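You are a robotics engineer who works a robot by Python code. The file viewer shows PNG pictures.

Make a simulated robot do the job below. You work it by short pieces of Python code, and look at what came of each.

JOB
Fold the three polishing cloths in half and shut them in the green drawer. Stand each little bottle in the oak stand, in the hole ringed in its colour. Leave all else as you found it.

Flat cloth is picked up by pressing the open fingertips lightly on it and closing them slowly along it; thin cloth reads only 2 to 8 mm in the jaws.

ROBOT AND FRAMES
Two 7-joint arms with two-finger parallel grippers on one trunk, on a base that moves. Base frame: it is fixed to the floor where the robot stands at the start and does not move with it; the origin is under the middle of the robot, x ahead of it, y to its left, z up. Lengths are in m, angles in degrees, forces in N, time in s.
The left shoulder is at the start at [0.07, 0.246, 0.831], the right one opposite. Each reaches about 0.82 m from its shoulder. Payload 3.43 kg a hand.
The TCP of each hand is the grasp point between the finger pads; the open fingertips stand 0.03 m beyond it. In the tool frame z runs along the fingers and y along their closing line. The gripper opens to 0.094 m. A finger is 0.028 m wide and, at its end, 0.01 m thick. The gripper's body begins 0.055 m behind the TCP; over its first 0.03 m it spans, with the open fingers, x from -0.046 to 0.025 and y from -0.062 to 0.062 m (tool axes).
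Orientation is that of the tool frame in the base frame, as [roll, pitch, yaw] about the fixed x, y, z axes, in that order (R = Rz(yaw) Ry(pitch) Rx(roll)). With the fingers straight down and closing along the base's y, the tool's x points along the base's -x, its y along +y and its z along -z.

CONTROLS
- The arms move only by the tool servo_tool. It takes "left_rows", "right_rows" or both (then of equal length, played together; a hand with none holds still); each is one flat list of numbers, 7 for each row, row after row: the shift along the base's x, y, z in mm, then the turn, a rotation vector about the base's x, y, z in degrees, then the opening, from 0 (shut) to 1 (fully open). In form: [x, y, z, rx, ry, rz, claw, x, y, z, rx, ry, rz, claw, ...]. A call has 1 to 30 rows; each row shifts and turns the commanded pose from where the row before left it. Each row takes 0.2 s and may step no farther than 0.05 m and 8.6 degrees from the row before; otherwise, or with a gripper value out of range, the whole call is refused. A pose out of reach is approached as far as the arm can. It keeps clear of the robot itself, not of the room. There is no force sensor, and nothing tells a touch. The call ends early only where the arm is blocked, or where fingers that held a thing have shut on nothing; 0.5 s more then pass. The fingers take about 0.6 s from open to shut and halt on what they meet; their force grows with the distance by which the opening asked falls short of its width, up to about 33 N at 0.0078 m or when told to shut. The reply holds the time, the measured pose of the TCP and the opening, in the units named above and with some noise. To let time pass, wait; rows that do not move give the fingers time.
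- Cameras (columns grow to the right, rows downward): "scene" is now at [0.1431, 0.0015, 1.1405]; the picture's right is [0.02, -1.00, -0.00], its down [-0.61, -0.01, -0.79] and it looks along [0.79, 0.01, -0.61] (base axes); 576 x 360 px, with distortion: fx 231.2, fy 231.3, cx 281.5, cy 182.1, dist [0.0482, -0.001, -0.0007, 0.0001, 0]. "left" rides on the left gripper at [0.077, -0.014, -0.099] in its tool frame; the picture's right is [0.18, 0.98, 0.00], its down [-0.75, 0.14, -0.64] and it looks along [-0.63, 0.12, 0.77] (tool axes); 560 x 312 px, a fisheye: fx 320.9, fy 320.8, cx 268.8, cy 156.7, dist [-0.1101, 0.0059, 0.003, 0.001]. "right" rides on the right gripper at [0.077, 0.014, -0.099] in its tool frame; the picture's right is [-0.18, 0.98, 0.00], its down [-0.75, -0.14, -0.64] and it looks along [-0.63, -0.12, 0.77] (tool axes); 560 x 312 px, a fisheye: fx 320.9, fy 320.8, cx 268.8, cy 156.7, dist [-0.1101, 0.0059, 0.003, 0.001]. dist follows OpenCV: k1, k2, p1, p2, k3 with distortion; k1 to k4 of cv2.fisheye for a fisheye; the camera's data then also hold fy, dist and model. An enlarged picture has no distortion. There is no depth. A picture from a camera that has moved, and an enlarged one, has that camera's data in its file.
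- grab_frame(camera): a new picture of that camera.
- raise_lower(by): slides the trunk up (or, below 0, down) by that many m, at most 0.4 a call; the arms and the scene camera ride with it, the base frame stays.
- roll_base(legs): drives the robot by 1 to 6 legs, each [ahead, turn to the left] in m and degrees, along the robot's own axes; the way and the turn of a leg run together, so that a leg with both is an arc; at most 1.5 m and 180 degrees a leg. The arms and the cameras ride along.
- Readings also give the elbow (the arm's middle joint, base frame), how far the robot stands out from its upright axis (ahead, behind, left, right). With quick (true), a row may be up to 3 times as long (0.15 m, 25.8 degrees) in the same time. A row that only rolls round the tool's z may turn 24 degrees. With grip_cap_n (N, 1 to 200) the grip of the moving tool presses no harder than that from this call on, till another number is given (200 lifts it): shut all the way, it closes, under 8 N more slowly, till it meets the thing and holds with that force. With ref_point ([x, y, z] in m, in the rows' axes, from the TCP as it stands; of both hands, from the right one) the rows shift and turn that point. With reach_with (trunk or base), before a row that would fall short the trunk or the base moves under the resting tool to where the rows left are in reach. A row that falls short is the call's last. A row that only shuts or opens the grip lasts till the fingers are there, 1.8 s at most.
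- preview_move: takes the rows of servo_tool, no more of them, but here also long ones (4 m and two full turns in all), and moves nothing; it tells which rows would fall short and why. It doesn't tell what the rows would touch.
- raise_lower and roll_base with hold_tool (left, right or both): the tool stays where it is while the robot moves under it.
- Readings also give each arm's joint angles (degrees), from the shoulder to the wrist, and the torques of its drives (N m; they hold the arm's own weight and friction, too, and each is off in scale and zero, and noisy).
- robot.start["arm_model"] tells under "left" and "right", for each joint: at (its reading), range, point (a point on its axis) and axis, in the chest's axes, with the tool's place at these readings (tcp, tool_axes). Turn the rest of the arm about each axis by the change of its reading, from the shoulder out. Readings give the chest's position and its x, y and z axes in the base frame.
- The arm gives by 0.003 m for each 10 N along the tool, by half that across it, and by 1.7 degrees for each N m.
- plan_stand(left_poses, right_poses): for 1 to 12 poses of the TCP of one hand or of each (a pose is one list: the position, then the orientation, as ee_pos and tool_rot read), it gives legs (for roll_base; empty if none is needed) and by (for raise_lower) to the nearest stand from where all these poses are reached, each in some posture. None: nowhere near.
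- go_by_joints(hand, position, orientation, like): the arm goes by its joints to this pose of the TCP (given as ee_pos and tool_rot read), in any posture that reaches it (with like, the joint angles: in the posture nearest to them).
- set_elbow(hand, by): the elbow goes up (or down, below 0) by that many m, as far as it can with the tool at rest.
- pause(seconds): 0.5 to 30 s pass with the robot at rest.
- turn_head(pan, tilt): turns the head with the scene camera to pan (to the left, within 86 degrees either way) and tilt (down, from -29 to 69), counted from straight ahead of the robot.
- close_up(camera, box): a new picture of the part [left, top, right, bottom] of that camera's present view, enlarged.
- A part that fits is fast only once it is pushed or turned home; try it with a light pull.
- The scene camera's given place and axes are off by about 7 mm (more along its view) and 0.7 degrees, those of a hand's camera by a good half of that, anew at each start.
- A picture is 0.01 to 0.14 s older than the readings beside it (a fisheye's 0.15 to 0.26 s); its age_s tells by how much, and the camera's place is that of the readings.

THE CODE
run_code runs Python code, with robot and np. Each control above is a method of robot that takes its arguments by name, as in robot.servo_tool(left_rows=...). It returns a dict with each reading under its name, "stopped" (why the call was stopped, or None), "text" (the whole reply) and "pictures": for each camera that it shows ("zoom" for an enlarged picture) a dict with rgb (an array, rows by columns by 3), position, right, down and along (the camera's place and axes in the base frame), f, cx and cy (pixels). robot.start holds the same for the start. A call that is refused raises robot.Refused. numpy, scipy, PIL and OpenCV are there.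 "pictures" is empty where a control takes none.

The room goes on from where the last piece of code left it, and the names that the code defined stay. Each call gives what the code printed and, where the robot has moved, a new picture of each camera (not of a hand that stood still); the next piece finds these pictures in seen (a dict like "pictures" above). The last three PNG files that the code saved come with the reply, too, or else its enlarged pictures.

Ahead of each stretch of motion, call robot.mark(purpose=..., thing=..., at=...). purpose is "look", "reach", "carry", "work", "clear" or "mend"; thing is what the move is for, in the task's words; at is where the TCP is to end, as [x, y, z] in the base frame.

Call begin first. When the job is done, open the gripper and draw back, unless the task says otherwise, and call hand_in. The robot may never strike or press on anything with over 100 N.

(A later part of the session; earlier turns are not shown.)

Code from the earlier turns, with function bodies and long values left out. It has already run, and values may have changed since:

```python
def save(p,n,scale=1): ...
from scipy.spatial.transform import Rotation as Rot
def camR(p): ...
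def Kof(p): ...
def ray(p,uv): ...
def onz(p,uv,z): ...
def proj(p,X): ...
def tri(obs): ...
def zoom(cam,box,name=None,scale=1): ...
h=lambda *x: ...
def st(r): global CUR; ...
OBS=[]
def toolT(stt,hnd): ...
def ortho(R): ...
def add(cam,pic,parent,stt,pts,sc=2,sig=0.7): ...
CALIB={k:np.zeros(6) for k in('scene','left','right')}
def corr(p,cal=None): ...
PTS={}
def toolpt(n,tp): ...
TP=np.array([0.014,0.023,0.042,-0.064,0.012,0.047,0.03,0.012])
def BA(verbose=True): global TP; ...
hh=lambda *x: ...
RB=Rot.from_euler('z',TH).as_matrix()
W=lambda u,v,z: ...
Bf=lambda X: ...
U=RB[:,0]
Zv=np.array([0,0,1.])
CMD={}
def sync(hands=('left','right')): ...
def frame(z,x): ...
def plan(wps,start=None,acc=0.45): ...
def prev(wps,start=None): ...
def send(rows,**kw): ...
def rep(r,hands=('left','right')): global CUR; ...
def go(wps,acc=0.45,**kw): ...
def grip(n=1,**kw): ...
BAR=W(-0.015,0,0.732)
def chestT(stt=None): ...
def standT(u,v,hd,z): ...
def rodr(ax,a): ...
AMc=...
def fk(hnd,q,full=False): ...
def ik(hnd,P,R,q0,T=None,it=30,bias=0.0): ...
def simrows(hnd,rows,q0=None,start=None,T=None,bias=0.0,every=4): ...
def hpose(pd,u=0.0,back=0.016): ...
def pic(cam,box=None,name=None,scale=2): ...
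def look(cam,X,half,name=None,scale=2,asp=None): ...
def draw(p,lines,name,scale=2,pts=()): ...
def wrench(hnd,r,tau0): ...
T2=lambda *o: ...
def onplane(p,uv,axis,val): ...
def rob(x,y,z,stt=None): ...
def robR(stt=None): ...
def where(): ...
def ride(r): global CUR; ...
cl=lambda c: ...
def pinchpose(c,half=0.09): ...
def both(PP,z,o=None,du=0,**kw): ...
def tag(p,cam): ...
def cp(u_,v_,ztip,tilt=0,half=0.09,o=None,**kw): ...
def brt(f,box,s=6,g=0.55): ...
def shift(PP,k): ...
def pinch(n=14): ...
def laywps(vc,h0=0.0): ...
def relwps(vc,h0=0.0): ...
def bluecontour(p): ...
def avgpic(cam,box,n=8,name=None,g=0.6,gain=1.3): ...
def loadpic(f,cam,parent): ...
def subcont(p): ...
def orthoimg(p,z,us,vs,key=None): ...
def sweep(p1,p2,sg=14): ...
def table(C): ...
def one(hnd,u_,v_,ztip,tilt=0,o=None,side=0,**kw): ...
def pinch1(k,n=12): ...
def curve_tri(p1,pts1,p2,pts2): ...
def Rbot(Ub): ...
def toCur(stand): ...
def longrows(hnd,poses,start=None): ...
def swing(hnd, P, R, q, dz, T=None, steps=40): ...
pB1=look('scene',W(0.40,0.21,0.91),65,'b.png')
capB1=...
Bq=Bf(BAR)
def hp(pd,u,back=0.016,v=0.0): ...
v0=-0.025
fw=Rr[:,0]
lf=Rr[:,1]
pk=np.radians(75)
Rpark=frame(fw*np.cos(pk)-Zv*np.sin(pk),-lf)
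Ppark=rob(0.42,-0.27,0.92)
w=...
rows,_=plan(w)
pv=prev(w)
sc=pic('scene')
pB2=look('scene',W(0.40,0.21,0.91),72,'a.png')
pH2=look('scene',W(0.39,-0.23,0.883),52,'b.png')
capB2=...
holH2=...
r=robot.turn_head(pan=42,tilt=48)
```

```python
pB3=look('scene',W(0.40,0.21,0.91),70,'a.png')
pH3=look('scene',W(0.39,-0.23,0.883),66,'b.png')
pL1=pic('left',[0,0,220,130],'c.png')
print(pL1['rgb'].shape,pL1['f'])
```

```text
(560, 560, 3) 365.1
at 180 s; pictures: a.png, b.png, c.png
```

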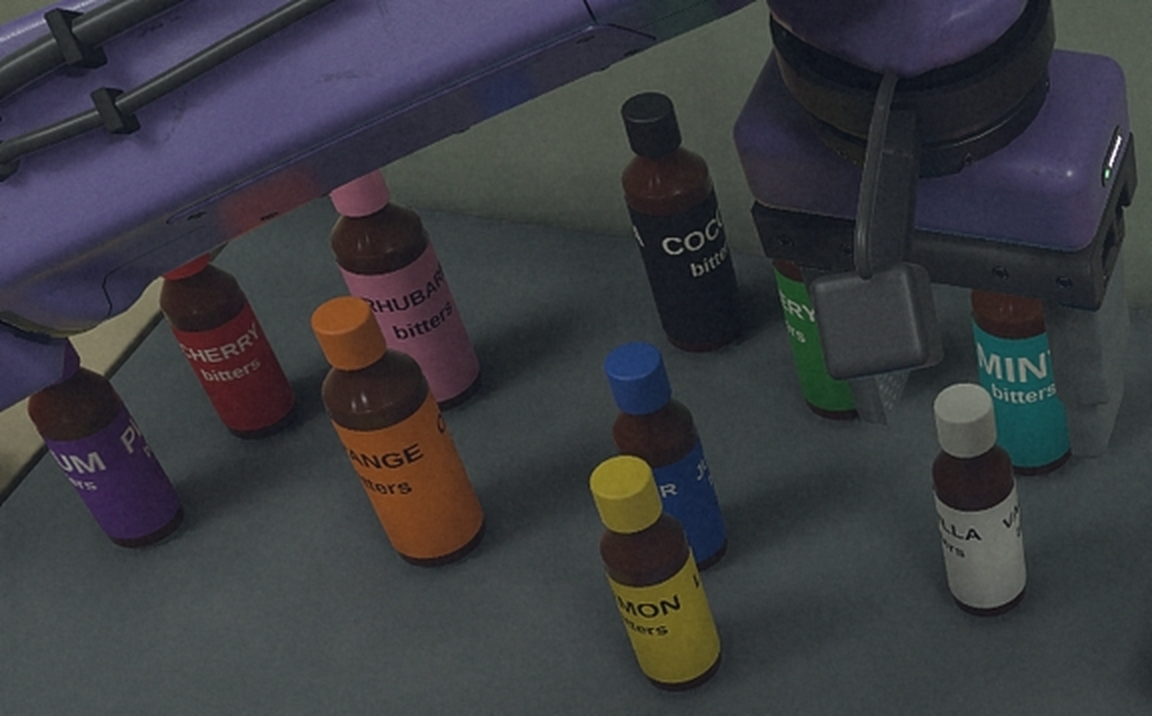

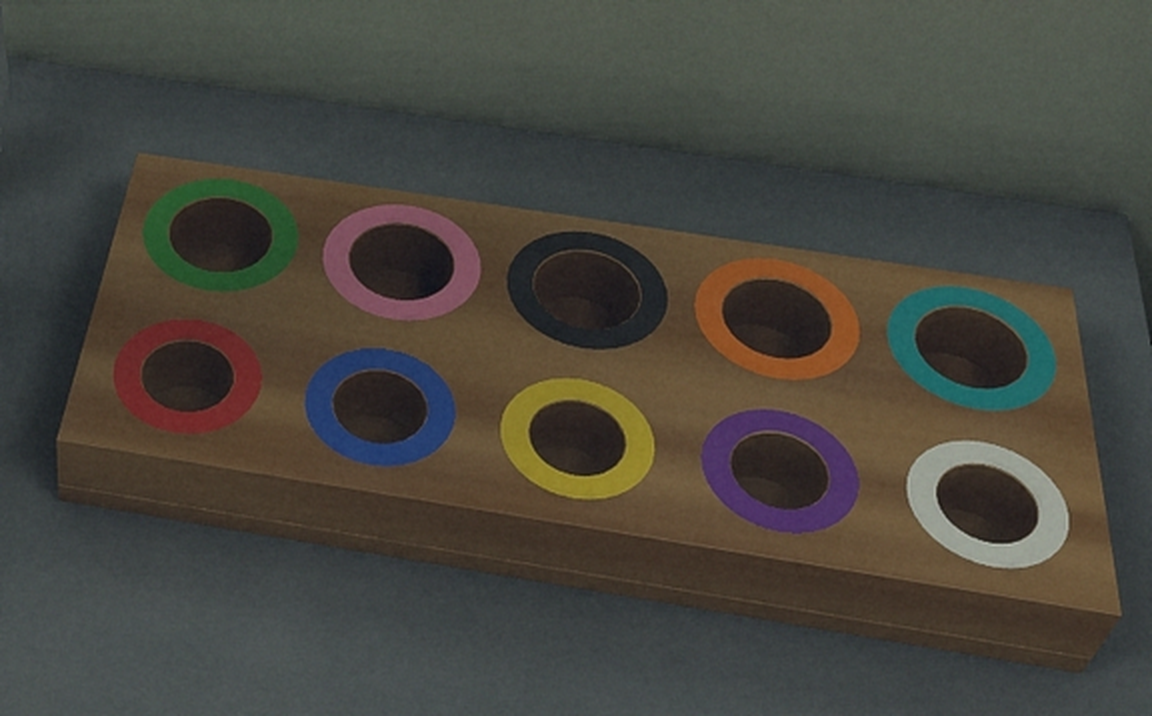

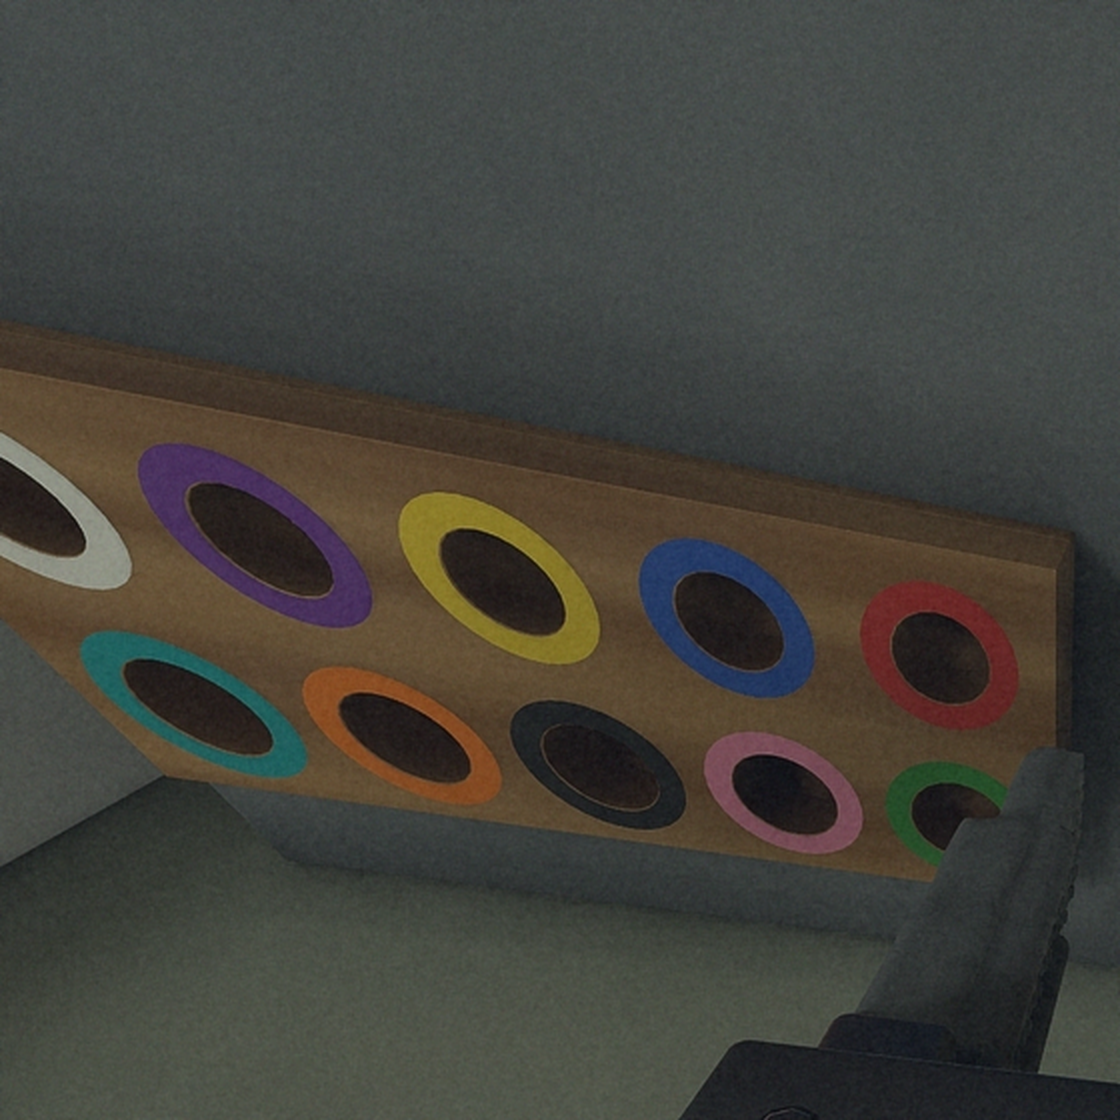

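```python
pL2=pic('left',[200,30,400,220],'a.png')
pL3=pic('left',[370,10,560,225],'b.png')
print(pL2['rgb'].shape,pL3['rgb'].shape)
```

```text
(560, 560, 3) (560, 560, 3)
at 180 s; pictures: a.png, b.png
```

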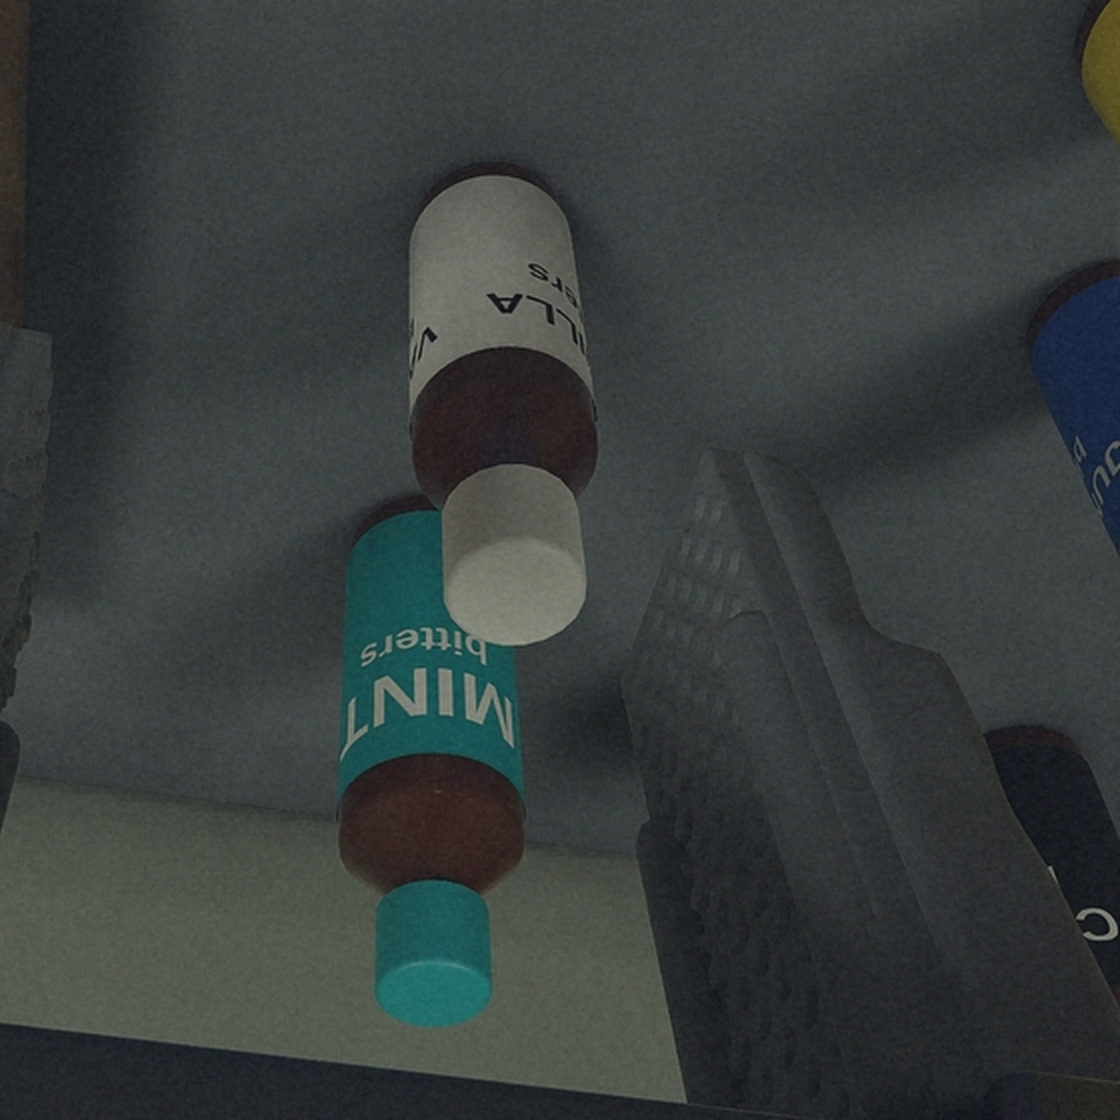

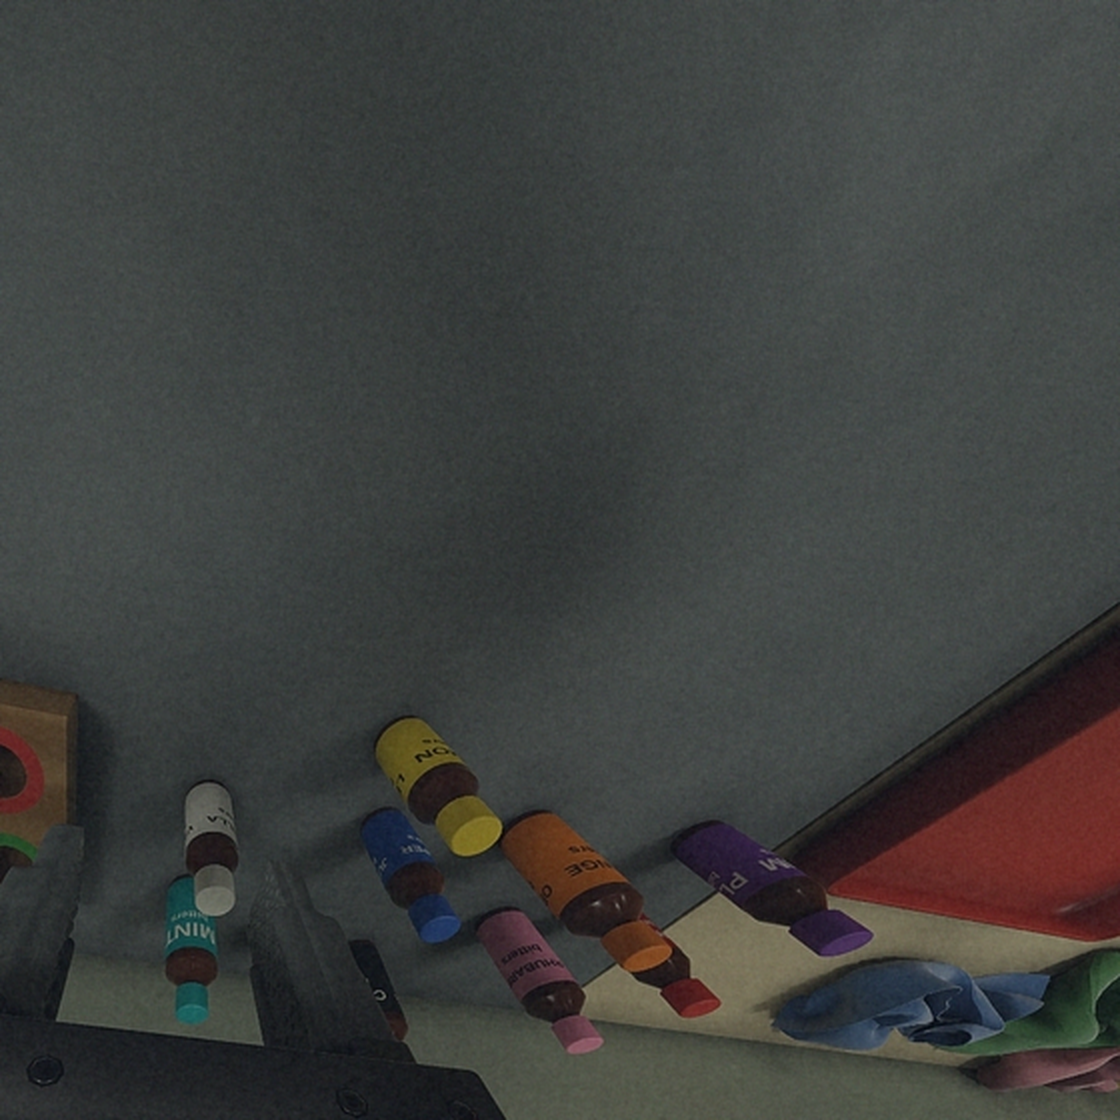

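```python
from scipy.ndimage import map_coordinates, gaussian_filter, gaussian_filter1d
from scipy.optimize import least_squares
def Wm(A): A=np.asarray(A,float); return W(0,0,0)+A@RB.T
def sample(p,Xb,blur=0.7):
    uv=proj(corr(p),Wm(Xb.reshape(-1,3))).reshape(-1,2); im=p.get('_g')
    if im is None: im=p['_g']=gaussian_filter(p['rgb'].astype(float),(blur,blur,0))
    H_,W_=im.shape[:2]; ok=(uv[:,0]>1)&(uv[:,0]<W_-2)&(uv[:,1]>1)&(uv[:,1]<H_-2)
    c=np.stack([map_coordinates(im[...,k],uv[:,::-1].T,order=1,mode='nearest') for k in range(3)],-1)
    return c.reshape(Xb.shape[:-1]+(3,)),ok.reshape(Xb.shape[:-1])
def ringfit(p,c0,z,r0,win=(0.005,0.002),fixr=False,angs=None):
    c=np.array(c0[:2],float); r=r0; A=np.radians(np.arange(0,360,4) if angs is None else np.array(angs)); D=np.c_[np.cos(A),np.sin(A)]
    for w_ in win:
        rr=r+np.linspace(-w_,w_,61); X=np.concatenate([c+D[:,None]*rr[None,:,None],np.full((len(A),61,1),z)],-1)
        col,ok=sample(p,X); g=np.linalg.norm(gaussian_filter1d(col,1.5,axis=1,order=1),axis=2); g[:,:3]=0; g[:,-3:]=0
        k=g.argmax(1); gm=g.max(1); good=ok.all(1)&(k>3)&(k<57)&(gm>0.35*np.median(gm))
        E=c+D*rr[k][:,None]; E=E[good]
        if len(E)<12: return None
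        f=lambda x:np.linalg.norm(E-x[:2],axis=1)-(r0 if fixr else x[2])
        s=least_squares(f,np.r_[c,r],loss='cauchy',f_scale=0.0003,x_scale=0.001); c=s.x[:2]; r=r0 if fixr else s.x[2]
    return np.r_[c,z],r,int((np.abs(s.fun)<0.0005).sum()),np.median(np.abs(s.fun))
COL=['red','blue','yellow','purple','white','green','pink','black','orange','teal']; BIG={c:c in COL[5:] for c in COL}
for c in COL:
    h=Bf(PTS['H_'+c]); out=[]
    for p in (pH3,pL1,pH2):
        o=ringfit(p,h,0.883,0.0305 if BIG[c] else 0.028); 
        if o is None: out.append('none'); continue
        i=ringfit(p,o[0],0.883,0.0195 if BIG[c] else 0.017,win=(0.003,0.0015))
        out.append('%s R %.1f n%d r %.1f'%(np.round((o[0]-h)[:2]*1000,1),o[1]*1000,o[2],i[1]*1000 if i else 0))
    print(c,np.round(h,4),' | '.join(out))
```

```text
red [ 0.3549 -0.0945  0.8828] [-0.9  0.1] R 26.1 n90 r 16.1 | [ 0.6 -0. ] R 26.1 n88 r 16.1 | [-1.3  0.5] R 26.1 n85 r 16.0
blue [ 0.3551 -0.1624  0.8828] [-1. -0.] R 26.1 n90 r 16.1 | [ 0.4 -0.1] R 26.1 n90 r 16.1 | [-1.6  0.4] R 26.0 n88 r 16.0
yellow [ 0.3548 -0.2308  0.8828] [-0.7  0.3] R 26.2 n89 r 16.4 | [0.6 0.3] R 26.1 n88 r 16.4 | [-1.3  0.7] R 26.1 n89 r 16.3
purple [ 0.354  -0.2984  0.8828] [ 0.  -0.2] R 26.1 n88 r 16.0 | [1.3 0.1] R 26.1 n88 r 16.0 | [-0.6  0.3] R 26.0 n82 r 15.9
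white [ 0.354  -0.3665  0.8828] [ 0.  -0.1] R 26.2 n89 r 16.4 | [1.3 0.4] R 26.0 n43 r 16.4 | [-0.5  0.4] R 26.2 n90 r 16.3
green [ 0.4251 -0.0945  0.8827] [-1.1  0. ] R 29.0 n86 r 19.0 | [ 0.3 -0.4] R 28.9 n55 r 19.0 | [-1.7  0.4] R 29.0 n87 r 19.0
pink [ 0.4251 -0.1627  0.8828] [-1.1  0.3] R 29.1 n89 r 19.3 | [0.4 0. ] R 29.1 n85 r 19.3 | [-1.7  0.7] R 29.1 n88 r 19.3
black [ 0.4246 -0.2307  0.8828] [-0.6  0.2] R 29.0 n90 r 19.5 | [0.7 0.1] R 29.1 n84 r 19.4 | [-1.3  0.6] R 29.0 n85 r 19.8
orange [ 0.4248 -0.299   0.8828] [-0.8  0.5] R 29.1 n88 r 19.2 | [0.5 0.5] R 29.1 n84 r 19.2 | [-1.4  1. ] R 29.1 n87 r 19.1
teal [ 0.4235 -0.3667  0.8828] [0.4 0.1] R 29.1 n89 r 19.0 | [1.7 0.4] R 29.0 n81 r 19.0 | [-0.2  0.7] R 29.0 n85 r 19.0
at 180 s; pictures: none, as the robot has not moved
```

```python
capB3=dict(black=(647,107),orange=(341,317),blue=(633,361),yellow=(621,478),white=(963,404))
capL2=dict(white=(515,592),teal=(433,993))
capL3=dict(yellow=(473,835),blue=(439,927),orange=(645,956),purple=(838,939),red=(697,1003),pink=(584,1043))
views=[(pB1,capB1),(pB2,capB2),(pB3,capB3),(pL2,capL2),(pL3,capL3)]
for c in COL:
    o=[(p,d[c]) for p,d in views if c in d]; X,e=T2(*o); print(c,np.round(X,4),e)
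def silfit(p,c0,r,zs,axis=None,win=0.003):
    # edges of a cylinder's two sides; returns for each side the rays' signed distances from the axis
    o=Bf(corr(p)['position']); a=np.array([0,0,1.]) if axis is None else axis; out=[]
    for s in(-1,1):
        d=[]
        for t in zs:
            C=np.array(c0)+a*t; w_=C-o; w_=w_-a*(w_@a); L=np.linalg.norm(w_); w_/=L; n=np.cross(a,w_)*s
            rr=r+np.linspace(-win,win,61); X=C+rr[:,None]*(n*np.sqrt(1-(r/L)**2)-w_*r/L)
            col,ok=sample(p,X); g=np.linalg.norm(gaussian_filter1d(col,1.5,axis=0,order=1),axis=1); g[:3]=0; g[-3:]=0
            d.append(rr[g.argmax()] if ok.all() else np.nan)
        out.append(np.array(d))
    return out
for c,p,zs in (('white',pL2,np.arange(0.862,0.905,0.006)),('white',pB3,np.arange(0.858,0.905,0.006)),('teal',pL2,np.arange(0.875,0.92,0.006)),('orange',pB3,np.arange(0.858,0.92,0.006)),('yellow',pB3,np.arange(0.858,0.905,0.006))):
    b=Bf(PTS['B_'+c]); a,b_=silfit(p,[b[0],b[1],0],0.018 if BIG[c] else 0.015,zs); print(c,p['cam'],np.round(a*1000,1),np.round(b_*1000,1),'dia',np.round(np.nanmedian(a+b_)*1000,2))
```

```text
red [0.3987 0.368  0.9498] [0.0011 0.0009 0.0017]
blue [0.3647 0.1577 0.951 ] [0.0006 0.0003 0.0003 0.0005]
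yellow [0.3094 0.1379 0.9505] [0.0006 0.0002 0.0008 0.0006]
purple [0.3338 0.3822 0.9495] [0.0006 0.001  0.0016]
white [0.3683 0.0325 0.9511] [0.0003 0.0003 0.0007 0.0007]
green [0.4683 0.1266 0.9647] [0.0005 0.0005]
pink [0.4318 0.302  0.9669] [0.0005 0.0003 0.0003]
black [0.4912 0.2024 0.9673] [0.0001 0.0002 0.0001]
orange [0.3502 0.26   0.9669] [0.0006 0.0004 0.0007 0.0004]
teal [0.4516 0.0371 0.9655] [0.0002 0.0005 0.0006]
white left [15.8 15.8 15.8 15.8 13.6 13.7 15.2 14.2] [14.3 14.4 14.4 14.3 13.8 12.3 13.9 12.6] dia 29.6
white scene [15.6 15.3 15.7 15.5 13.6 15.6 13.8 15.7] [15.2 15.3 14.9 15.  13.5 15.1 13.  15.3] dia 30.6
teal left [19.6 19.5 15.5 19.5 16.6 18.  18.1 19.4] [17.5 17.6 16.5 16.6 16.5 15.3 15.3 16.6] dia 34.7
orange scene [18.7 18.5 18.8 18.6 18.6 18.7 18.8 18.8 15.5 18.8 19. ] [17.7 17.9 17.8 17.9 17.8 18.1 16.4 17.9 15.4 17.6 17.9] dia 36.4
yellow scene [15.4 15.2 15.5 15.3 15.4 13.2 15.3 15.5] [15.3 15.3 15.1 15.2 13.6 13.1 13.2 15.1] dia 30.5
at 180 s; pictures: none, as the robot has not moved
```

```python
ZT=0.8475
def hitcyl(p,uv,c,r):
    q=corr(p); o=Bf(q['position']); d=ray(q,hh(*uv))@RB; a=d[:2]@d[:2]; e=o[:2]-c[:2]; b=e@d[:2]; t=(-b-np.sqrt(b*b-a*(e@e-r*r)))/a; return o+d*t
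cw=np.array([0.3675,0.0325]); co=np.array([0.349,0.2597])
print([np.round(hitcyl(pB3,uv,cw,0.015),4) for uv in((990,608),(975,510),(990,615))],[np.round(hitcyl(pL2,uv,cw,0.015),4) for uv in((492,175),(503,347),(492,163))])
print([np.round(hitcyl(pB3,uv,co,0.018),4) for uv in((440,558),(383,431),(441,566))])
def bcurves(o,C,a,g,feats=('l0','l1','sil'),amax=72):
    # C: centre of the bottle's bottom, a: its axis, g: (r,h0,h1); gives points and a neighbour across the edge
    r,h0,h1=g; w_=o-C; w_=w_-a*(w_@a); L=np.linalg.norm(w_); w_=w_/L; n=np.cross(a,w_); P=[];Tn=[];K=[]
    for f,h in(('l0',h0),('l1',h1)):
        if f in feats:
            for t in np.radians(np.linspace(-amax,amax,31)):
                P.append(C+a*h+r*(w_*np.cos(t)+n*np.sin(t))); Tn.append(-w_*np.sin(t)+n*np.cos(t)); K.append(f)
    if 'sil' in feats:
        for s in(-1,1):
            for h in np.linspace(h0+0.002,h1-0.002,24):
                P.append(C+a*h+r*(w_*r/L+s*n*np.sqrt(1-(r/L)**2))); Tn.append(a); K.append('s%+d'%s)
    return np.array(P),np.array(Tn),np.array(K)
def pj(q,Xb): return proj(q,Wm(Xb)).reshape(-1,2)
def edges(p,P,Tn,win,ref=None):
    q=corr(p); uv=pj(q,P); t=pj(q,P+Tn*1e-4)-uv; t/=np.linalg.norm(t,axis=1)[:,None]; n=np.c_[-t[:,1],t[:,0]]
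    im=p.get('_g')
    if im is None: im=p['_g']=gaussian_filter(p['rgb'].astype(float),(0.7,0.7,0))
    mpp=np.linalg.norm(P-Bf(q['position']),axis=1).mean()/p['f']; s=np.linspace(-1,1,41)*max(win/mpp,2.5); S=uv[:,None]+n[:,None]*s[None,:,None]
    col=0
    for k_ in(-1.2,0,1.2):
        S2=S+t[:,None]*k_; col=col+np.stack([map_coordinates(im[...,k],[S2[...,1],S2[...,0]],order=1,mode='nearest') for k in range(3)],-1)/3
    g=np.linalg.norm(gaussian_filter1d(col,1.2,axis=1,order=1,mode='nearest'),axis=2)/(s[1]-s[0])
    k=(g*np.exp(-0.35*np.linspace(-1,1,41)**2)).argmax(1); H_,W_=im.shape[:2]
    ok=(k>1)&(k<39)&(g.max(1)>2.0)&(uv[:,0]>3)&(uv[:,0]<W_-4)&(uv[:,1]>3)&(uv[:,1]<H_-4)
    return uv+n*s[k][:,None],n,ok,mpp
def bfit(ps,C,g,free='uv',tilt=(0,0),feats=('l0','l1','sil'),wins=(0.003,0.0015,0.0008),mask=None,tp=0.02,name=None):
    # x: u,v,z,tilt_u,tilt_v,r,h0,h1
    x=np.r_[C,tilt,g].astype(float); idx=[i for i,k in enumerate('uvzabr01') if k in free]; x00=x.copy()
    ax=lambda x:np.array([x[3],x[4],np.sqrt(1-x[3]**2-x[4]**2)])
    qs=[corr(p) for p in ps]; os_=[Bf(q['position']) for q in qs]
    for win in wins:
        M=[]
        for p,o in zip(ps,os_):
            P,Tn,K=bcurves(o,x[:3],ax(x),x[5:],feats); E,n,ok,mpp=edges(p,P,Tn,win)
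            if mask: ok&=mask(p,P,K)
            M.append((E,n,ok,mpp,K))
        def f(y,full=False):
            z=x.copy(); z[idx]=y; res=[]
            for q,o,(E,n,ok,mpp,K) in zip(qs,os_,M):
                P,_,_=bcurves(o,z[:3],ax(z),z[5:],feats); d=((pj(q,P)-E)*n).sum(1)*mpp; res.append(d if full else d[ok])
            return res if full else np.concatenate(res+[(z[3:5]-x00[3:5])/tp*0.0002])
        s=least_squares(f,x[idx],loss='cauchy',f_scale=max(win/8,0.00015),x_scale=0.001); x[idx]=s.x
    info=[]
    for d,(E,n,ok,mpp,K) in zip(f(x[idx],True),M): info.append({str(k):int((ok&(K==k)&(np.abs(d)<0.0003)).sum()) for k in dict.fromkeys(K)})
    if name:
        for i,(p,o) in enumerate(zip(ps,os_)):
            P,_,K=bcurves(o,x[:3],ax(x),x[5:],feats); draw(p,[Wm(P[K==k]) for k in dict.fromkeys(K)],name%i)
    return x,info
```

```text
[array([0.3534, 0.0275, 0.8536]), array([0.3532, 0.0279, 0.9108]), array([0.3532, 0.0279, 0.8493])] [array([0.3529, 0.029 , 0.8565]), array([0.353 , 0.0286, 0.9123]), array([0.3529, 0.0292, 0.8519])]
[array([0.3336, 0.2504, 0.8536]), array([0.3339, 0.2499, 0.9257]), array([0.3331, 0.2512, 0.849 ])]
at 180 s; pictures: none, as the robot has not moved
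```

```python
GS=np.array([0.0151,0.006,0.0632]); GL=np.array([0.0181,0.006,0.078])
x,i=bfit([pB3,pL2],[0.368,0.0325,ZT],GS,free='uvr01',name='w%d.png'); print('white',np.round(x,4),i)
for c,G in(('yellow',GS),('orange',GL)):
    b=T2(*[(p,d[c]) for p,d in views if c in d])[0]
    x,i=bfit([pB3,pL3],[b[0],b[1],ZT],G,free='uvr01'); print(c,np.round(x,4),i)
    x,i=bfit([pB3,pB1,pB2],[b[0],b[1],ZT],G,free='uvr01'); print(c,np.round(x,4),i)
x,i=bfit([pL2],[0.368,0.0325,ZT],GS,free='uvr01'); print('white L',np.round(x,4),i)
x,i=bfit([pB3,pB1,pB2],[0.368,0.0325,ZT],GS,free='uvr01'); print('white S',np.round(x,4),i)
```

```text
white [0.3701 0.0333 0.8475 0.     0.     0.015  0.0035 0.0601] [{'l0': 24, 'l1': 14, 's-1': 3, 's+1': 17}, {'l0': 24, 'l1': 26, 's-1': 18, 's+1': 9}]
yellow [0.3103 0.1397 0.8475 0.     0.     0.0154 0.0037 0.0602] [{'l0': 31, 'l1': 30, 's-1': 18, 's+1': 21}, {'l0': 19, 'l1': 29, 's-1': 10, 's+1': 10}]
yellow [0.3082 0.1382 0.8475 0.     0.     0.0153 0.0067 0.0629] [{'l0': 31, 'l1': 30, 's-1': 17, 's+1': 21}, {'l0': 15, 'l1': 13, 's-1': 6, 's+1': 1}, {'l0': 30, 'l1': 28, 's-1': 8, 's+1': 22}]
orange [0.3522 0.2626 0.8475 0.     0.     0.0184 0.0038 0.077 ] [{'l0': 30, 'l1': 4, 's-1': 17, 's+1': 22}, {'l0': 16, 'l1': 28, 's-1': 18, 's+1': 16}]
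orange [0.3498 0.2604 0.8475 0.     0.     0.0183 0.0066 0.0788] [{'l0': 31, 'l1': 31, 's-1': 18, 's+1': 22}, {'l0': 12, 'l1': 14, 's-1': 14, 's+1': 5}, {'l0': 29, 'l1': 30, 's-1': 9, 's+1': 20}]
white L [ 5.0569  1.4804  0.8475  0.      0.      0.4699 -8.7582 -6.8838] [{'l0': 31, 'l1': 31, 's-1': 12, 's+1': 24}]
white S [0.3671 0.0326 0.8475 0.     0.     0.015  0.0068 0.063 ] [{'l0': 31, 'l1': 31, 's-1': 6, 's+1': 12}, {'l0': 21, 'l1': 18, 's-1': 18, 's+1': 2}, {'l0': 27, 'l1': 29, 's-1': 2, 's+1': 22}]
at 180 s; pictures: w0.png, w1.png
```

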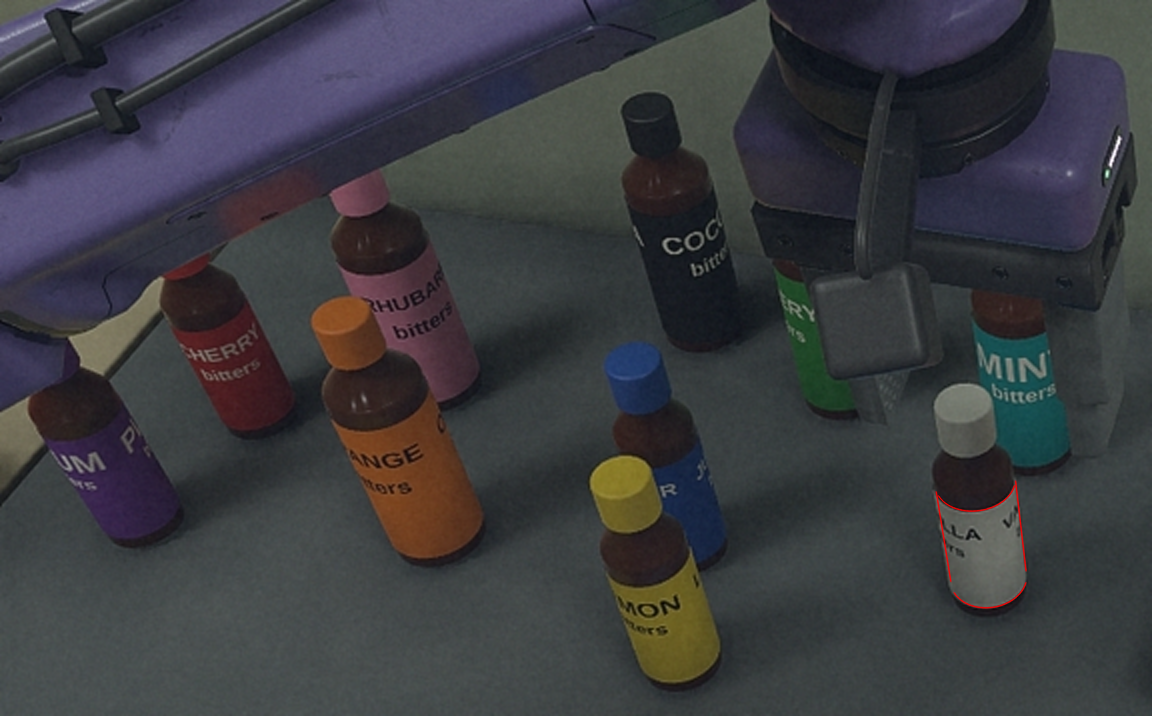

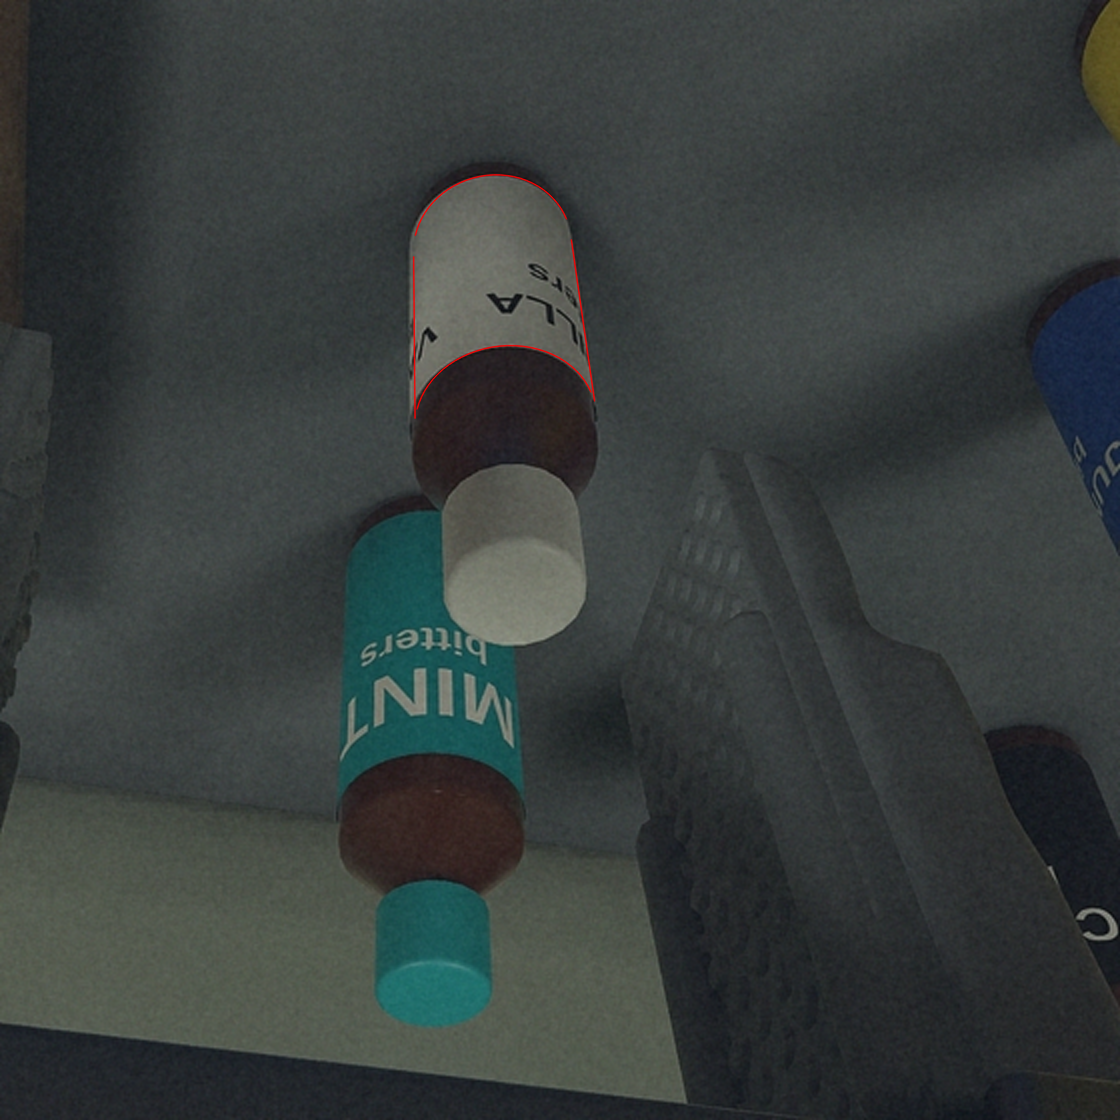

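```python
GS=np.array([0.0152,0.0067,0.063]); GL=np.array([0.0183,0.0067,0.0788]); GG=lambda c:GL if BIG[c] else GS
B0={c:T2(*[(p,d[c]) for p,d in views if c in d])[0] for c in COL}; B0['green']=np.array([0.465,0.126,0.967]); B0['teal']=np.array([0.449,0.037,0.967])
for c in COL:
    out=[]
    for nm,p in (('B1',pB1),('B2',pB2),('B3',pB3),('L2',pL2),('L3',pL3)):
        if nm=='L2' and c not in capL2: continue
        if nm=='L3' and c in('green','black'): continue
        x,i=bfit([p],[B0[c][0],B0[c][1],ZT],GG(c),wins=(0.004,0.002,0.001)); out.append('%s %.4f %.4f n%d'%(nm,x[0],x[1],sum(i[0].values())))
    print(c,' | '.join(out))
```

```text
red B1 0.3973 0.3674 n99 | B2 0.3976 0.3681 n95 | B3 0.3977 0.3679 n93 | L3 0.3975 0.3617 n27
blue B1 0.3637 0.1573 n47 | B2 0.3632 0.1577 n46 | B3 0.3640 0.1577 n59 | L3 0.3652 0.1573 n55
yellow B1 0.3079 0.1375 n95 | B2 0.3080 0.1383 n99 | B3 0.3081 0.1381 n95 | L3 0.3092 0.1377 n78
purple B1 0.3315 0.3813 n80 | B2 0.3318 0.3821 n89 | B3 0.3319 0.3819 n80 | L3 0.3332 0.3818 n69
white B1 0.3672 0.0322 n94 | B2 0.3673 0.0330 n99 | B3 0.3674 0.0327 n92 | L2 0.3688 0.0325 n100 | L3 0.3687 0.0324 n79
green B1 0.4632 0.1257 n92 | B2 0.4634 0.1266 n92 | B3 0.4633 0.1261 n49
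pink B1 0.4310 0.3017 n66 | B2 0.4313 0.3025 n51 | B3 0.4312 0.3022 n77 | L3 0.4327 0.3022 n78
black B1 0.4909 0.2022 n73 | B2 0.4909 0.2028 n60 | B3 0.4910 0.2027 n69
orange B1 0.3496 0.2598 n105 | B2 0.3498 0.2605 n103 | B3 0.3498 0.2604 n103 | L3 0.3511 0.2602 n83
teal B1 0.4477 0.0367 n72 | B2 0.4478 0.0376 n57 | B3 0.4480 0.0372 n57 | L2 0.4494 0.0370 n91 | L3 0.4493 0.0367 n46
at 180 s; pictures: none, as the robot has not moved
```

```python
BP=dict(red=(0.3990,0.3677),blue=(0.3652,0.1574),yellow=(0.3093,0.1378),purple=(0.3332,0.3818),white=(0.3688,0.0325),green=(0.4646,0.1259),pink=(0.4326,0.3021),black=(0.4923,0.2025),orange=(0.3511,0.2602),teal=(0.4494,0.0370))
HP={c:(0.4254 if BIG[c] else 0.3554,-0.0945-0.06795*(i%5)) for i,c in enumerate(COL)}
ZH=0.883
fr=onplane(pH3,hh(1119,616),2,ZH); fl=onplane(pH3,hh(57,440),2,ZH); print('stand front corners',np.round(fl,4),np.round(fr,4),'back',np.round(onplane(pH3,hh(139,153),2,ZH),4))
print('seam',np.round(onplane(pH3,hh(1087,657),0,fr[0]),4),'bottom',np.round(onplane(pH3,hh(1083,671),0,fr[0]),4))
print('wall foot',np.round(onplane(pH3,hh(600,143),2,ZT),4),np.round(onplane(pB3,hh(560,238),2,ZT),4))
A=np.linspace(0,2*np.pi,60); circ=lambda c,r,z:Wm(np.c_[c[0]+r*np.cos(A),c[1]+r*np.sin(A),np.full(60,z)])
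pz=look('scene',W(0.39,-0.3,0.87),30,None); pz['rgb']=np.clip(pz['rgb'].astype(float)*2.2,0,255)
draw(pz,[circ(np.array(HP[c])-[0.00135,0],0.019 if BIG[c] else 0.016,z) for c in('purple','orange','yellow','black') for z in(0.8535,)],'a.png')
```

```text
stand front corners [ 0.3165 -0.056   0.883 ] [ 0.3163 -0.4045  0.883 ] back [ 0.46   -0.0564  0.883 ]
seam [ 0.3163 -0.4033  0.8579] bottom [ 0.3163 -0.4049  0.8497]
wall foot [ 0.5409 -0.2368  0.8475] [0.5356 0.2939 0.8475]
at 180 s; pictures: a.png
```

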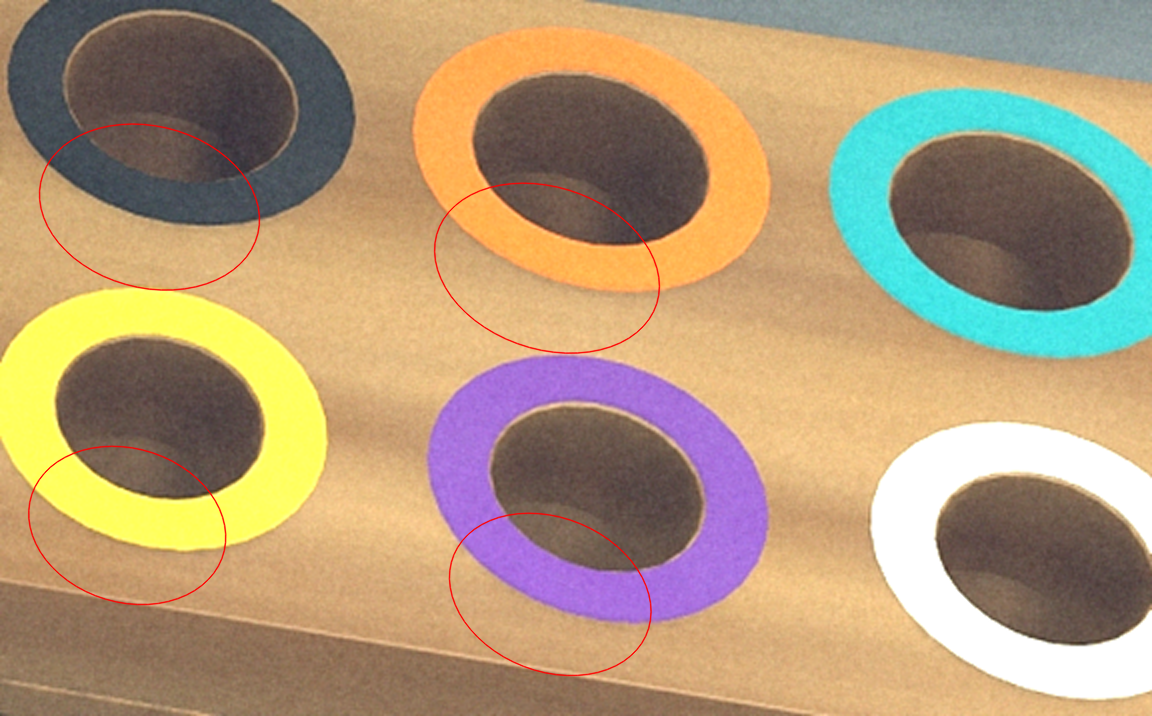

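```python
ZT=0.849; GS=np.array([0.0152,0.0052,0.0615]); GL=np.array([0.0183,0.0052,0.0773]); DF=0.008
TL={c:8.0 for c in COL}; TL['black']=12.0
Rg=lambda t:frame(U*np.sin(np.radians(t))-Zv*np.cos(np.radians(t)),-U)
gz=lambda c:0.9345 if BIG[c] else 0.9225
DIA=lambda c:0.036 if BIG[c] else 0.030
def GP(c,pos,dz=0.0,du=0.0): return W(pos[0]+du-0.019*np.tan(np.radians(TL[c])),pos[1],gz(c)+dz)
STATE={c:np.r_[BP[c],ZT] for c in COL}
def sdcyl(X,c,r,z0,z1):
    a=np.linalg.norm(X[:,:2]-c[:2],axis=1)-r; b=np.maximum(z0-X[:,2],X[:,2]-z1); return np.minimum(np.maximum(a,b),0)+np.hypot(np.maximum(a,0),np.maximum(b,0))
def sdbot(X,c,C):
    hs,ht=(0.088,0.119) if BIG[c] else (0.072,0.103); return np.minimum(sdcyl(X,C,DIA(c)/2,C[2],C[2]+hs),sdcyl(X,C,0.0108,C[2],C[2]+ht))
def sdbox(X,lo,hi):
    d=np.maximum(np.array(lo)-X,X-np.array(hi)); return np.minimum(d.max(1),0)+np.linalg.norm(np.maximum(d,0),axis=1)
def boxp(lo,hi,s=0.007):
    g=[np.linspace(a,b,max(2,int((b-a)/s)+1)) for a,b in zip(lo,hi)]; return np.stack(np.meshgrid(*g),-1).reshape(-1,3)
BODY=np.r_[boxp((-0.046,-0.062,-0.12),(0.027,0.062,-0.055)),boxp((0.05,-0.04,-0.125),(0.1,0.01,-0.075),0.01)]
def handpts(o):
    h=o*0.047; f=np.r_[boxp((-0.014,h,0.012),(0.014,h+0.011,0.032)),boxp((-0.014,h,-0.055),(0.014,h+0.019,0.012))]; return np.r_[f,f*[1,-1,1]]
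def clearance(rows,start,state,held=None,target=None,skiplast=0):
    P,R,o=start; P=P.copy(); worst={}; N=len(rows)
    for i,r in enumerate(rows):
        o0=o
        for t in range(1,5):
            P=P+r[:3]/4000; R=Rot.from_rotvec(np.radians(r[3:6])/4).as_matrix()@R; o=o0+(r[6]-o0)*t/4
            Pb=Bf(P); Rb_=RB.T@R; S={'fing':Pb+handpts(o)@Rb_.T,'body':Pb+BODY@Rb_.T}
            if held:
                C=Pb+[0.019*np.tan(np.radians(TL[held])),0,ZT-gz(held)]; a=np.linspace(0,6.28,16); S['bot']=np.concatenate([np.c_[C[0]+DIA(held)/2*np.cos(a),C[1]+DIA(held)/2*np.sin(a),np.full(16,C[2]+h)] for h in(0,0.025,0.05,0.07)])
            for k,X in S.items():
                d={c:sdbot(X,c,C_).min() for c,C_ in state.items() if c!=held}
                d['stand']=sdbox(X,(0.317,-0.405,0.8),(0.462,-0.056,ZH)).min(); d['wall']=0.541-X[:,0].max()
                for c,v in d.items():
                    if v<worst.get((k,c),(1,))[0]: worst[(k,c)]=(v,i)
    return ', '.join('%s-%s %.0f@%d'%(k[0],k[1],v[0]*1000,v[1]) for k,v in sorted(worst.items(),key=lambda kv:kv[1][0]) if v[0]<0.02)
OAPP=lambda c:(DIA(c)+0.020)/0.094; OGR=lambda c:(DIA(c)-0.0055)/0.094; OREL=lambda c:(DIA(c)+0.013)/0.094
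PRE=0.034+0.008
def carry(c):
    R=Rg(TL[c]); b=BP[c]; h=HP[c]; o=OGR(c); L=lambda pos,dz,**k:dict(left=(GP(c,pos,dz),R,o),**k)
    via={'white':[((0.362,0.015),0.052)],'teal':[((0.438,0.02),0.052)],'yellow':[((0.318,0.11),0.05),((0.3554,-0.04),0.056)],'blue':[((0.36,0.13),0.05)],
         'orange':[((0.36,0.23),0.05),((0.385,0.08),0.056),((0.4254,-0.03),0.056)],'purple':[((0.32,0.35),0.05),((0.28,-0.1),0.06),((0.285,-0.2983),0.058)],
         'black':[((0.47,0.2025),0.03),((0.385,0.19),0.052),((0.385,0.06),0.056),((0.4254,-0.03),0.056)],'pink':[((0.415,0.29),0.045),((0.385,0.13),0.056),((0.4254,-0.03),0.056)],
         'green':[((0.455,0.1),0.05)],'red':[((0.392,0.34),0.05)]}[c]
    w=[L(b,0.014,r=0.012,v=0.025)]+[L(p_,dz,r=0.05) for p_,dz in via]
    e=(h[0]-0.012,h[1]) if c=='purple' else (h[0],h[1]+0.012)
    return w+[L(e,0.053,r=0.02),L(h,PRE,v=0.015)]
def retreat(c,P0=None):
    R=Rg(TL[c]); h=HP[c]; P0=GP(c,h,DF) if P0 is None else P0; o=OREL(c)
    if BIG[c]: return [dict(left=(P0,R,o),g=0.1),dict(left=(P0+0.04*Zv-0.006*U,R,o),v=0.03,r=0.02),dict(left=(W(h[0]-0.02,h[1],1.04),R,o),r=0.02)]
    return [dict(left=(P0,R,o),g=0.1),dict(left=(P0+0.025*Zv-0.012*U,R,o),v=0.03,r=0.02),dict(left=(W(h[0]-0.045,h[1],1.01),R,o),r=0.025)]
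def approach(c,z=1.02):
    R=Rg(TL[c]); b=BP[c]; o=OAPP(c)
    return [dict(left=(W(b[0]-0.04,b[1],z),R,o),r=0.03),dict(left=(GP(c,b,0.03,-0.008),R,o),r=0.015,v=0.04),dict(left=(GP(c,b),R,o),v=0.022)]
ORDER=['white','teal','yellow','blue','orange','purple','black','pink','green','red']
def dry(order,start=None,verbose=True):
    sv=CMD['left']; st={c:v.copy() for c,v in STATE.items()}; q=CUR['left_joint angles']; pre=[]
    try:
        for c in order:
            for nm,w,held in(('to',pre+approach(c,ZA[c]),None),('carry',carry(c),c)):
                if held: CMD['left']=[CMD['left'][0],CMD['left'][1],OGR(c)]
                s0=CMD['left']; rows,cur=plan(w); P,R,_=s0; P=P.copy(); emax=0; elz=9; Q=[]
                for r in rows['left']:
                    P=P+r[:3]/1000; R=Rot.from_rotvec(np.radians(r[3:6])).as_matrix()@R; q,e,el=ik('left',P,R,q); emax=max(emax,e); elz=min(elz,el[2]); Q.append(q)
                print(c,nm,len(Q),'|',clearance(rows['left'],s0,st,held),'| e %.3f elz %.2f'%(emax,elz),np.round(q),'dq',np.round(np.abs(np.diff(Q,axis=0)).max()))
                CMD['left']=cur['left']
            CMD['left']=[GP(c,HP[c],DF),Rg(TL[c]),OGR(c)]; st[c]=np.r_[HP[c],ZT+DF]; pre=retreat(c)
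    finally: CMD['left']=sv
ZA=dict(white=1.0,teal=1.02,yellow=1.0,blue=1.0,orange=1.02,purple=1.01,black=1.025,pink=1.02,green=1.02,red=1.0)
dry(ORDER)
```

```text
white to 6 | fing-white 10@5 | e 0.000 elz 1.09 [ 140.  100.   41.  118.  -68. -107.   86.] dq 9.0
white carry 13 | bot-stand 8@12 | e 0.000 elz 1.09 [115.  16.  56.  75. -43. -85. 104.] dq 11.0
teal to 18 | fing-white -2@0, fing-teal 10@15, fing-stand 14@0 | e 0.000 elz 1.15 [138.  82.  37.  98. -63. -93.  72.] dq 8.0
teal carry 13 | bot-stand 8@12 | e 0.000 elz 1.16 [111.  11.  53.  54. -35. -89.  90.] dq 9.0
yellow to 21 | fing-teal -2@0, fing-yellow 10@17 | e 0.000 elz 0.93 [ 157.  140.   49.  127.  -53. -164.   97.] dq 23.0
yellow carry 12 | bot-stand 8@11 | e 0.000 elz 0.94 [133.  35.  39. 101. -46. -73.  97.] dq 32.0
blue to 17 | fing-yellow -2@0, fing-blue 10@16, fing-stand 14@0 | e 0.000 elz 0.93 [ 169.  137.   43.  114.  -59. -164.   89.] dq 28.0
blue carry 11 | bot-stand 8@10 | e 0.000 elz 0.94 [140.  47.  32. 110. -51. -75.  95.] dq 30.0
orange to 18 | fing-blue -2@0, fing-orange 10@17, fing-yellow 13@2, fing-stand 14@0 | e 0.092 elz 1.23 [161.  28. -59. 106.  23. -41. -33.] dq 52.0
orange carry 17 | bot-stand 8@16 | e 0.000 elz 1.29 [131. -22. -16.  72.  44. -66.  41.] dq 6.0
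purple to 24 | fing-orange -2@0, fing-teal 7@2, fing-purple 10@23 | e 0.000 elz 1.27 [164.  42. -71.  88.  27. -50. -43.] dq 9.0
purple carry 20 | bot-stand 8@19 | e 0.000 elz 1.32 [143. -20.  -2.  90.  30. -54.  46.] dq 11.0
black to 20 | fing-purple -2@0, fing-black 10@18, fing-green 13@18, fing-white 13@2, fing-yellow 13@2, fing-stand 14@0, body-green 17@19, body-wall 19@19 | e 0.000 elz 1.30 [149.  38. -36.  81.   8. -47.  -6.] dq 8.0
black carry 15 | bot-stand 8@14, body-wall 19@0, body-green 19@0 | e 0.000 elz 1.31 [141. -12.  -9.  89.  26. -51.  37.] dq 11.0
pink to 21 | fing-black -2@0, fing-orange 7@2, fing-pink 10@18, fing-red 10@18 | e 0.000 elz 1.30 [159.  44. -50.  80.   9. -53. -15.] dq 6.0
pink carry 15 | bot-stand 8@14 | e 0.000 elz 1.31 [144.  -6. -13.  94.  27. -52.  29.] dq 8.0
green to 16 | fing-pink -2@0, fing-black 7@2, fing-green 10@15 | e 0.000 elz 1.33 [147.  27. -34.  91.  13. -46.  -1.] dq 5.0
green carry 9 | bot-stand 8@8 | e 0.000 elz 1.33 [148.   1. -17. 100.  22. -48.  22.] dq 5.0
red to 19 | fing-green -2@0, fing-pink 7@2, fing-red 10@18 | e 0.000 elz 1.29 [161.  49. -60.  76.  15. -55. -27.] dq 7.0
red carry 14 | bot-stand 8@13 | e 0.000 elz 1.29 [155.  -8. -17. 117.  31. -41.  12.] dq 9.0
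at 180 s; pictures: none, as the robot has not moved
```

```python
def allrows(order):
    sv=CMD['left']; pre=[]; out=[]
    try:
        for c in order:
            for nm,w,held in(('to',pre+approach(c,ZA[c]),None),('carry',carry(c),c)):
                s0=CMD['left']; rows,cur=plan(w); out.append((c,nm,s0,rows['left'])); CMD['left']=cur['left']
            CMD['left']=[GP(c,HP[c],DF),Rg(TL[c]),OGR(c)]; pre=retreat(c)
    finally: CMD['left']=sv
    return out
AR=allrows(ORDER)
def simall(q,AR,T=None,verbose=False):
    res=[]
    for c,nm,(P,R,_),rows in AR:
        Q=[q];E=[];Z=[]
        for r in rows:
            P=P+r[:3]/1000; R=Rot.from_rotvec(np.radians(r[3:6])).as_matrix()@R; q,e,el=ik('left',P,R,q,T); Q.append(q);E.append(e);Z.append(el[2])
        Q=np.array(Q); mg=np.minimum(Q-AMc['left']['lo'],AMc['left']['hi']-Q).min()
        res.append((max(E),min(Z),max(Z),np.abs(np.diff(Q[1:],axis=0)).max(),mg))
        if verbose: print('  ',c,nm,np.round(q),np.round(res[-1],2))
    res=np.array(res); print('emax %.3f elz %.2f-%.2f dq %.0f margin %.0f'%(res[:,0].max(),res[:,1].min(),res[:,2].max(),res[:,3].max(),res[:,4].min()),'end',np.round(q))
for zc in (1.131,1.24):
    T=(np.r_[chestT()[0][:2],zc],chestT()[1])
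    for qs in ([120,96,78,127,-40,-130,105],[100,96,98,127,-40,-125,105],[80,96,118,127,-40,-120,105],[60,96,138,127,-40,-120,105],[165,30,-30,127,10,-45,10]):
        q,e,el=ik('left',CMD['left'][0],CMD['left'][1],qs,T,it=100); print(zc,np.round(q),round(e,3),np.round(Bf(el),2),end=' -> '); simall(q,AR,T)
```

```text
1.131 [ 120.   95.   79.  127.  -41. -129.  108.] 0.0 [0.12 0.27 1.13] -> emax 0.091 elz 0.93-1.41 dq 52 margin 0 end [155.  -8. -17. 117.  31. -40.  12.]
1.131 [ 100.   95.   98.  127.  -41. -127.  106.] 0.0 [0.11 0.28 1.14] -> emax 0.059 elz 0.94-1.41 dq 51 margin 0 end [155.  -8. -17. 117.  31. -40.  12.]
1.131 [  80.   96.  118.  127.  -42. -124.  104.] 0.0 [0.11 0.28 1.15] -> emax 0.000 elz 0.98-1.24 dq 17 margin 0 end [147.  63.  28. 117. -56. -84.  95.]
1.131 [  60.   97.  137.  127.  -43. -120.  102.] 0.0 [0.11 0.28 1.16] -> emax 0.000 elz 1.04-1.21 dq 13 margin 8 end [  60.   72.  127.  117.  -60. -122.  112.]
1.131 [170. -13. -32. 127.  37. -53.  -2.] 0.0 [ 0.01 -0.05  1.41] -> emax 0.015 elz 1.25-1.41 dq 14 margin 0 end [155.  -8. -17. 117.  31. -40.  12.]
1.24 [ 114.   99.   65.  130.  -67. -107.   95.] 0.0 [0.1  0.28 1.22] -> emax 0.853 elz 0.99-1.37 dq 89 margin 0 end [ 170.  146.   -1.  120.  -71. -164.  122.]
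1.24 [  93.   98.   85.  130.  -67. -103.   94.] 0.0 [0.1  0.28 1.24] -> emax 0.853 elz 1.00-1.37 dq 83 margin 0 end [ 170.  146.   -1.  120.  -71. -164.  122.]
1.24 [ 73.  98. 104. 130. -67. -99.  93.] 0.0 [0.1  0.28 1.25] -> emax 0.000 elz 1.16-1.28 dq 12 margin 10 end [112.  70.  51. 114. -76. -80.  98.]
1.24 [ 54. 100. 122. 130. -66. -96.  91.] 0.0 [0.1  0.28 1.27] -> emax 0.000 elz 1.11-1.34 dq 13 margin 3 end [  38.   69.  134.  114.  -81. -107.  103.]
1.24 [162.   9. -24. 130.   3. -26.  14.] 0.0 [0.09 0.02 1.5 ] -> emax 0.004 elz 1.29-1.50 dq 15 margin 0 end [140.   3. -11. 114.  13. -21.  18.]
at 180 s; pictures: none, as the robot has not moved
```

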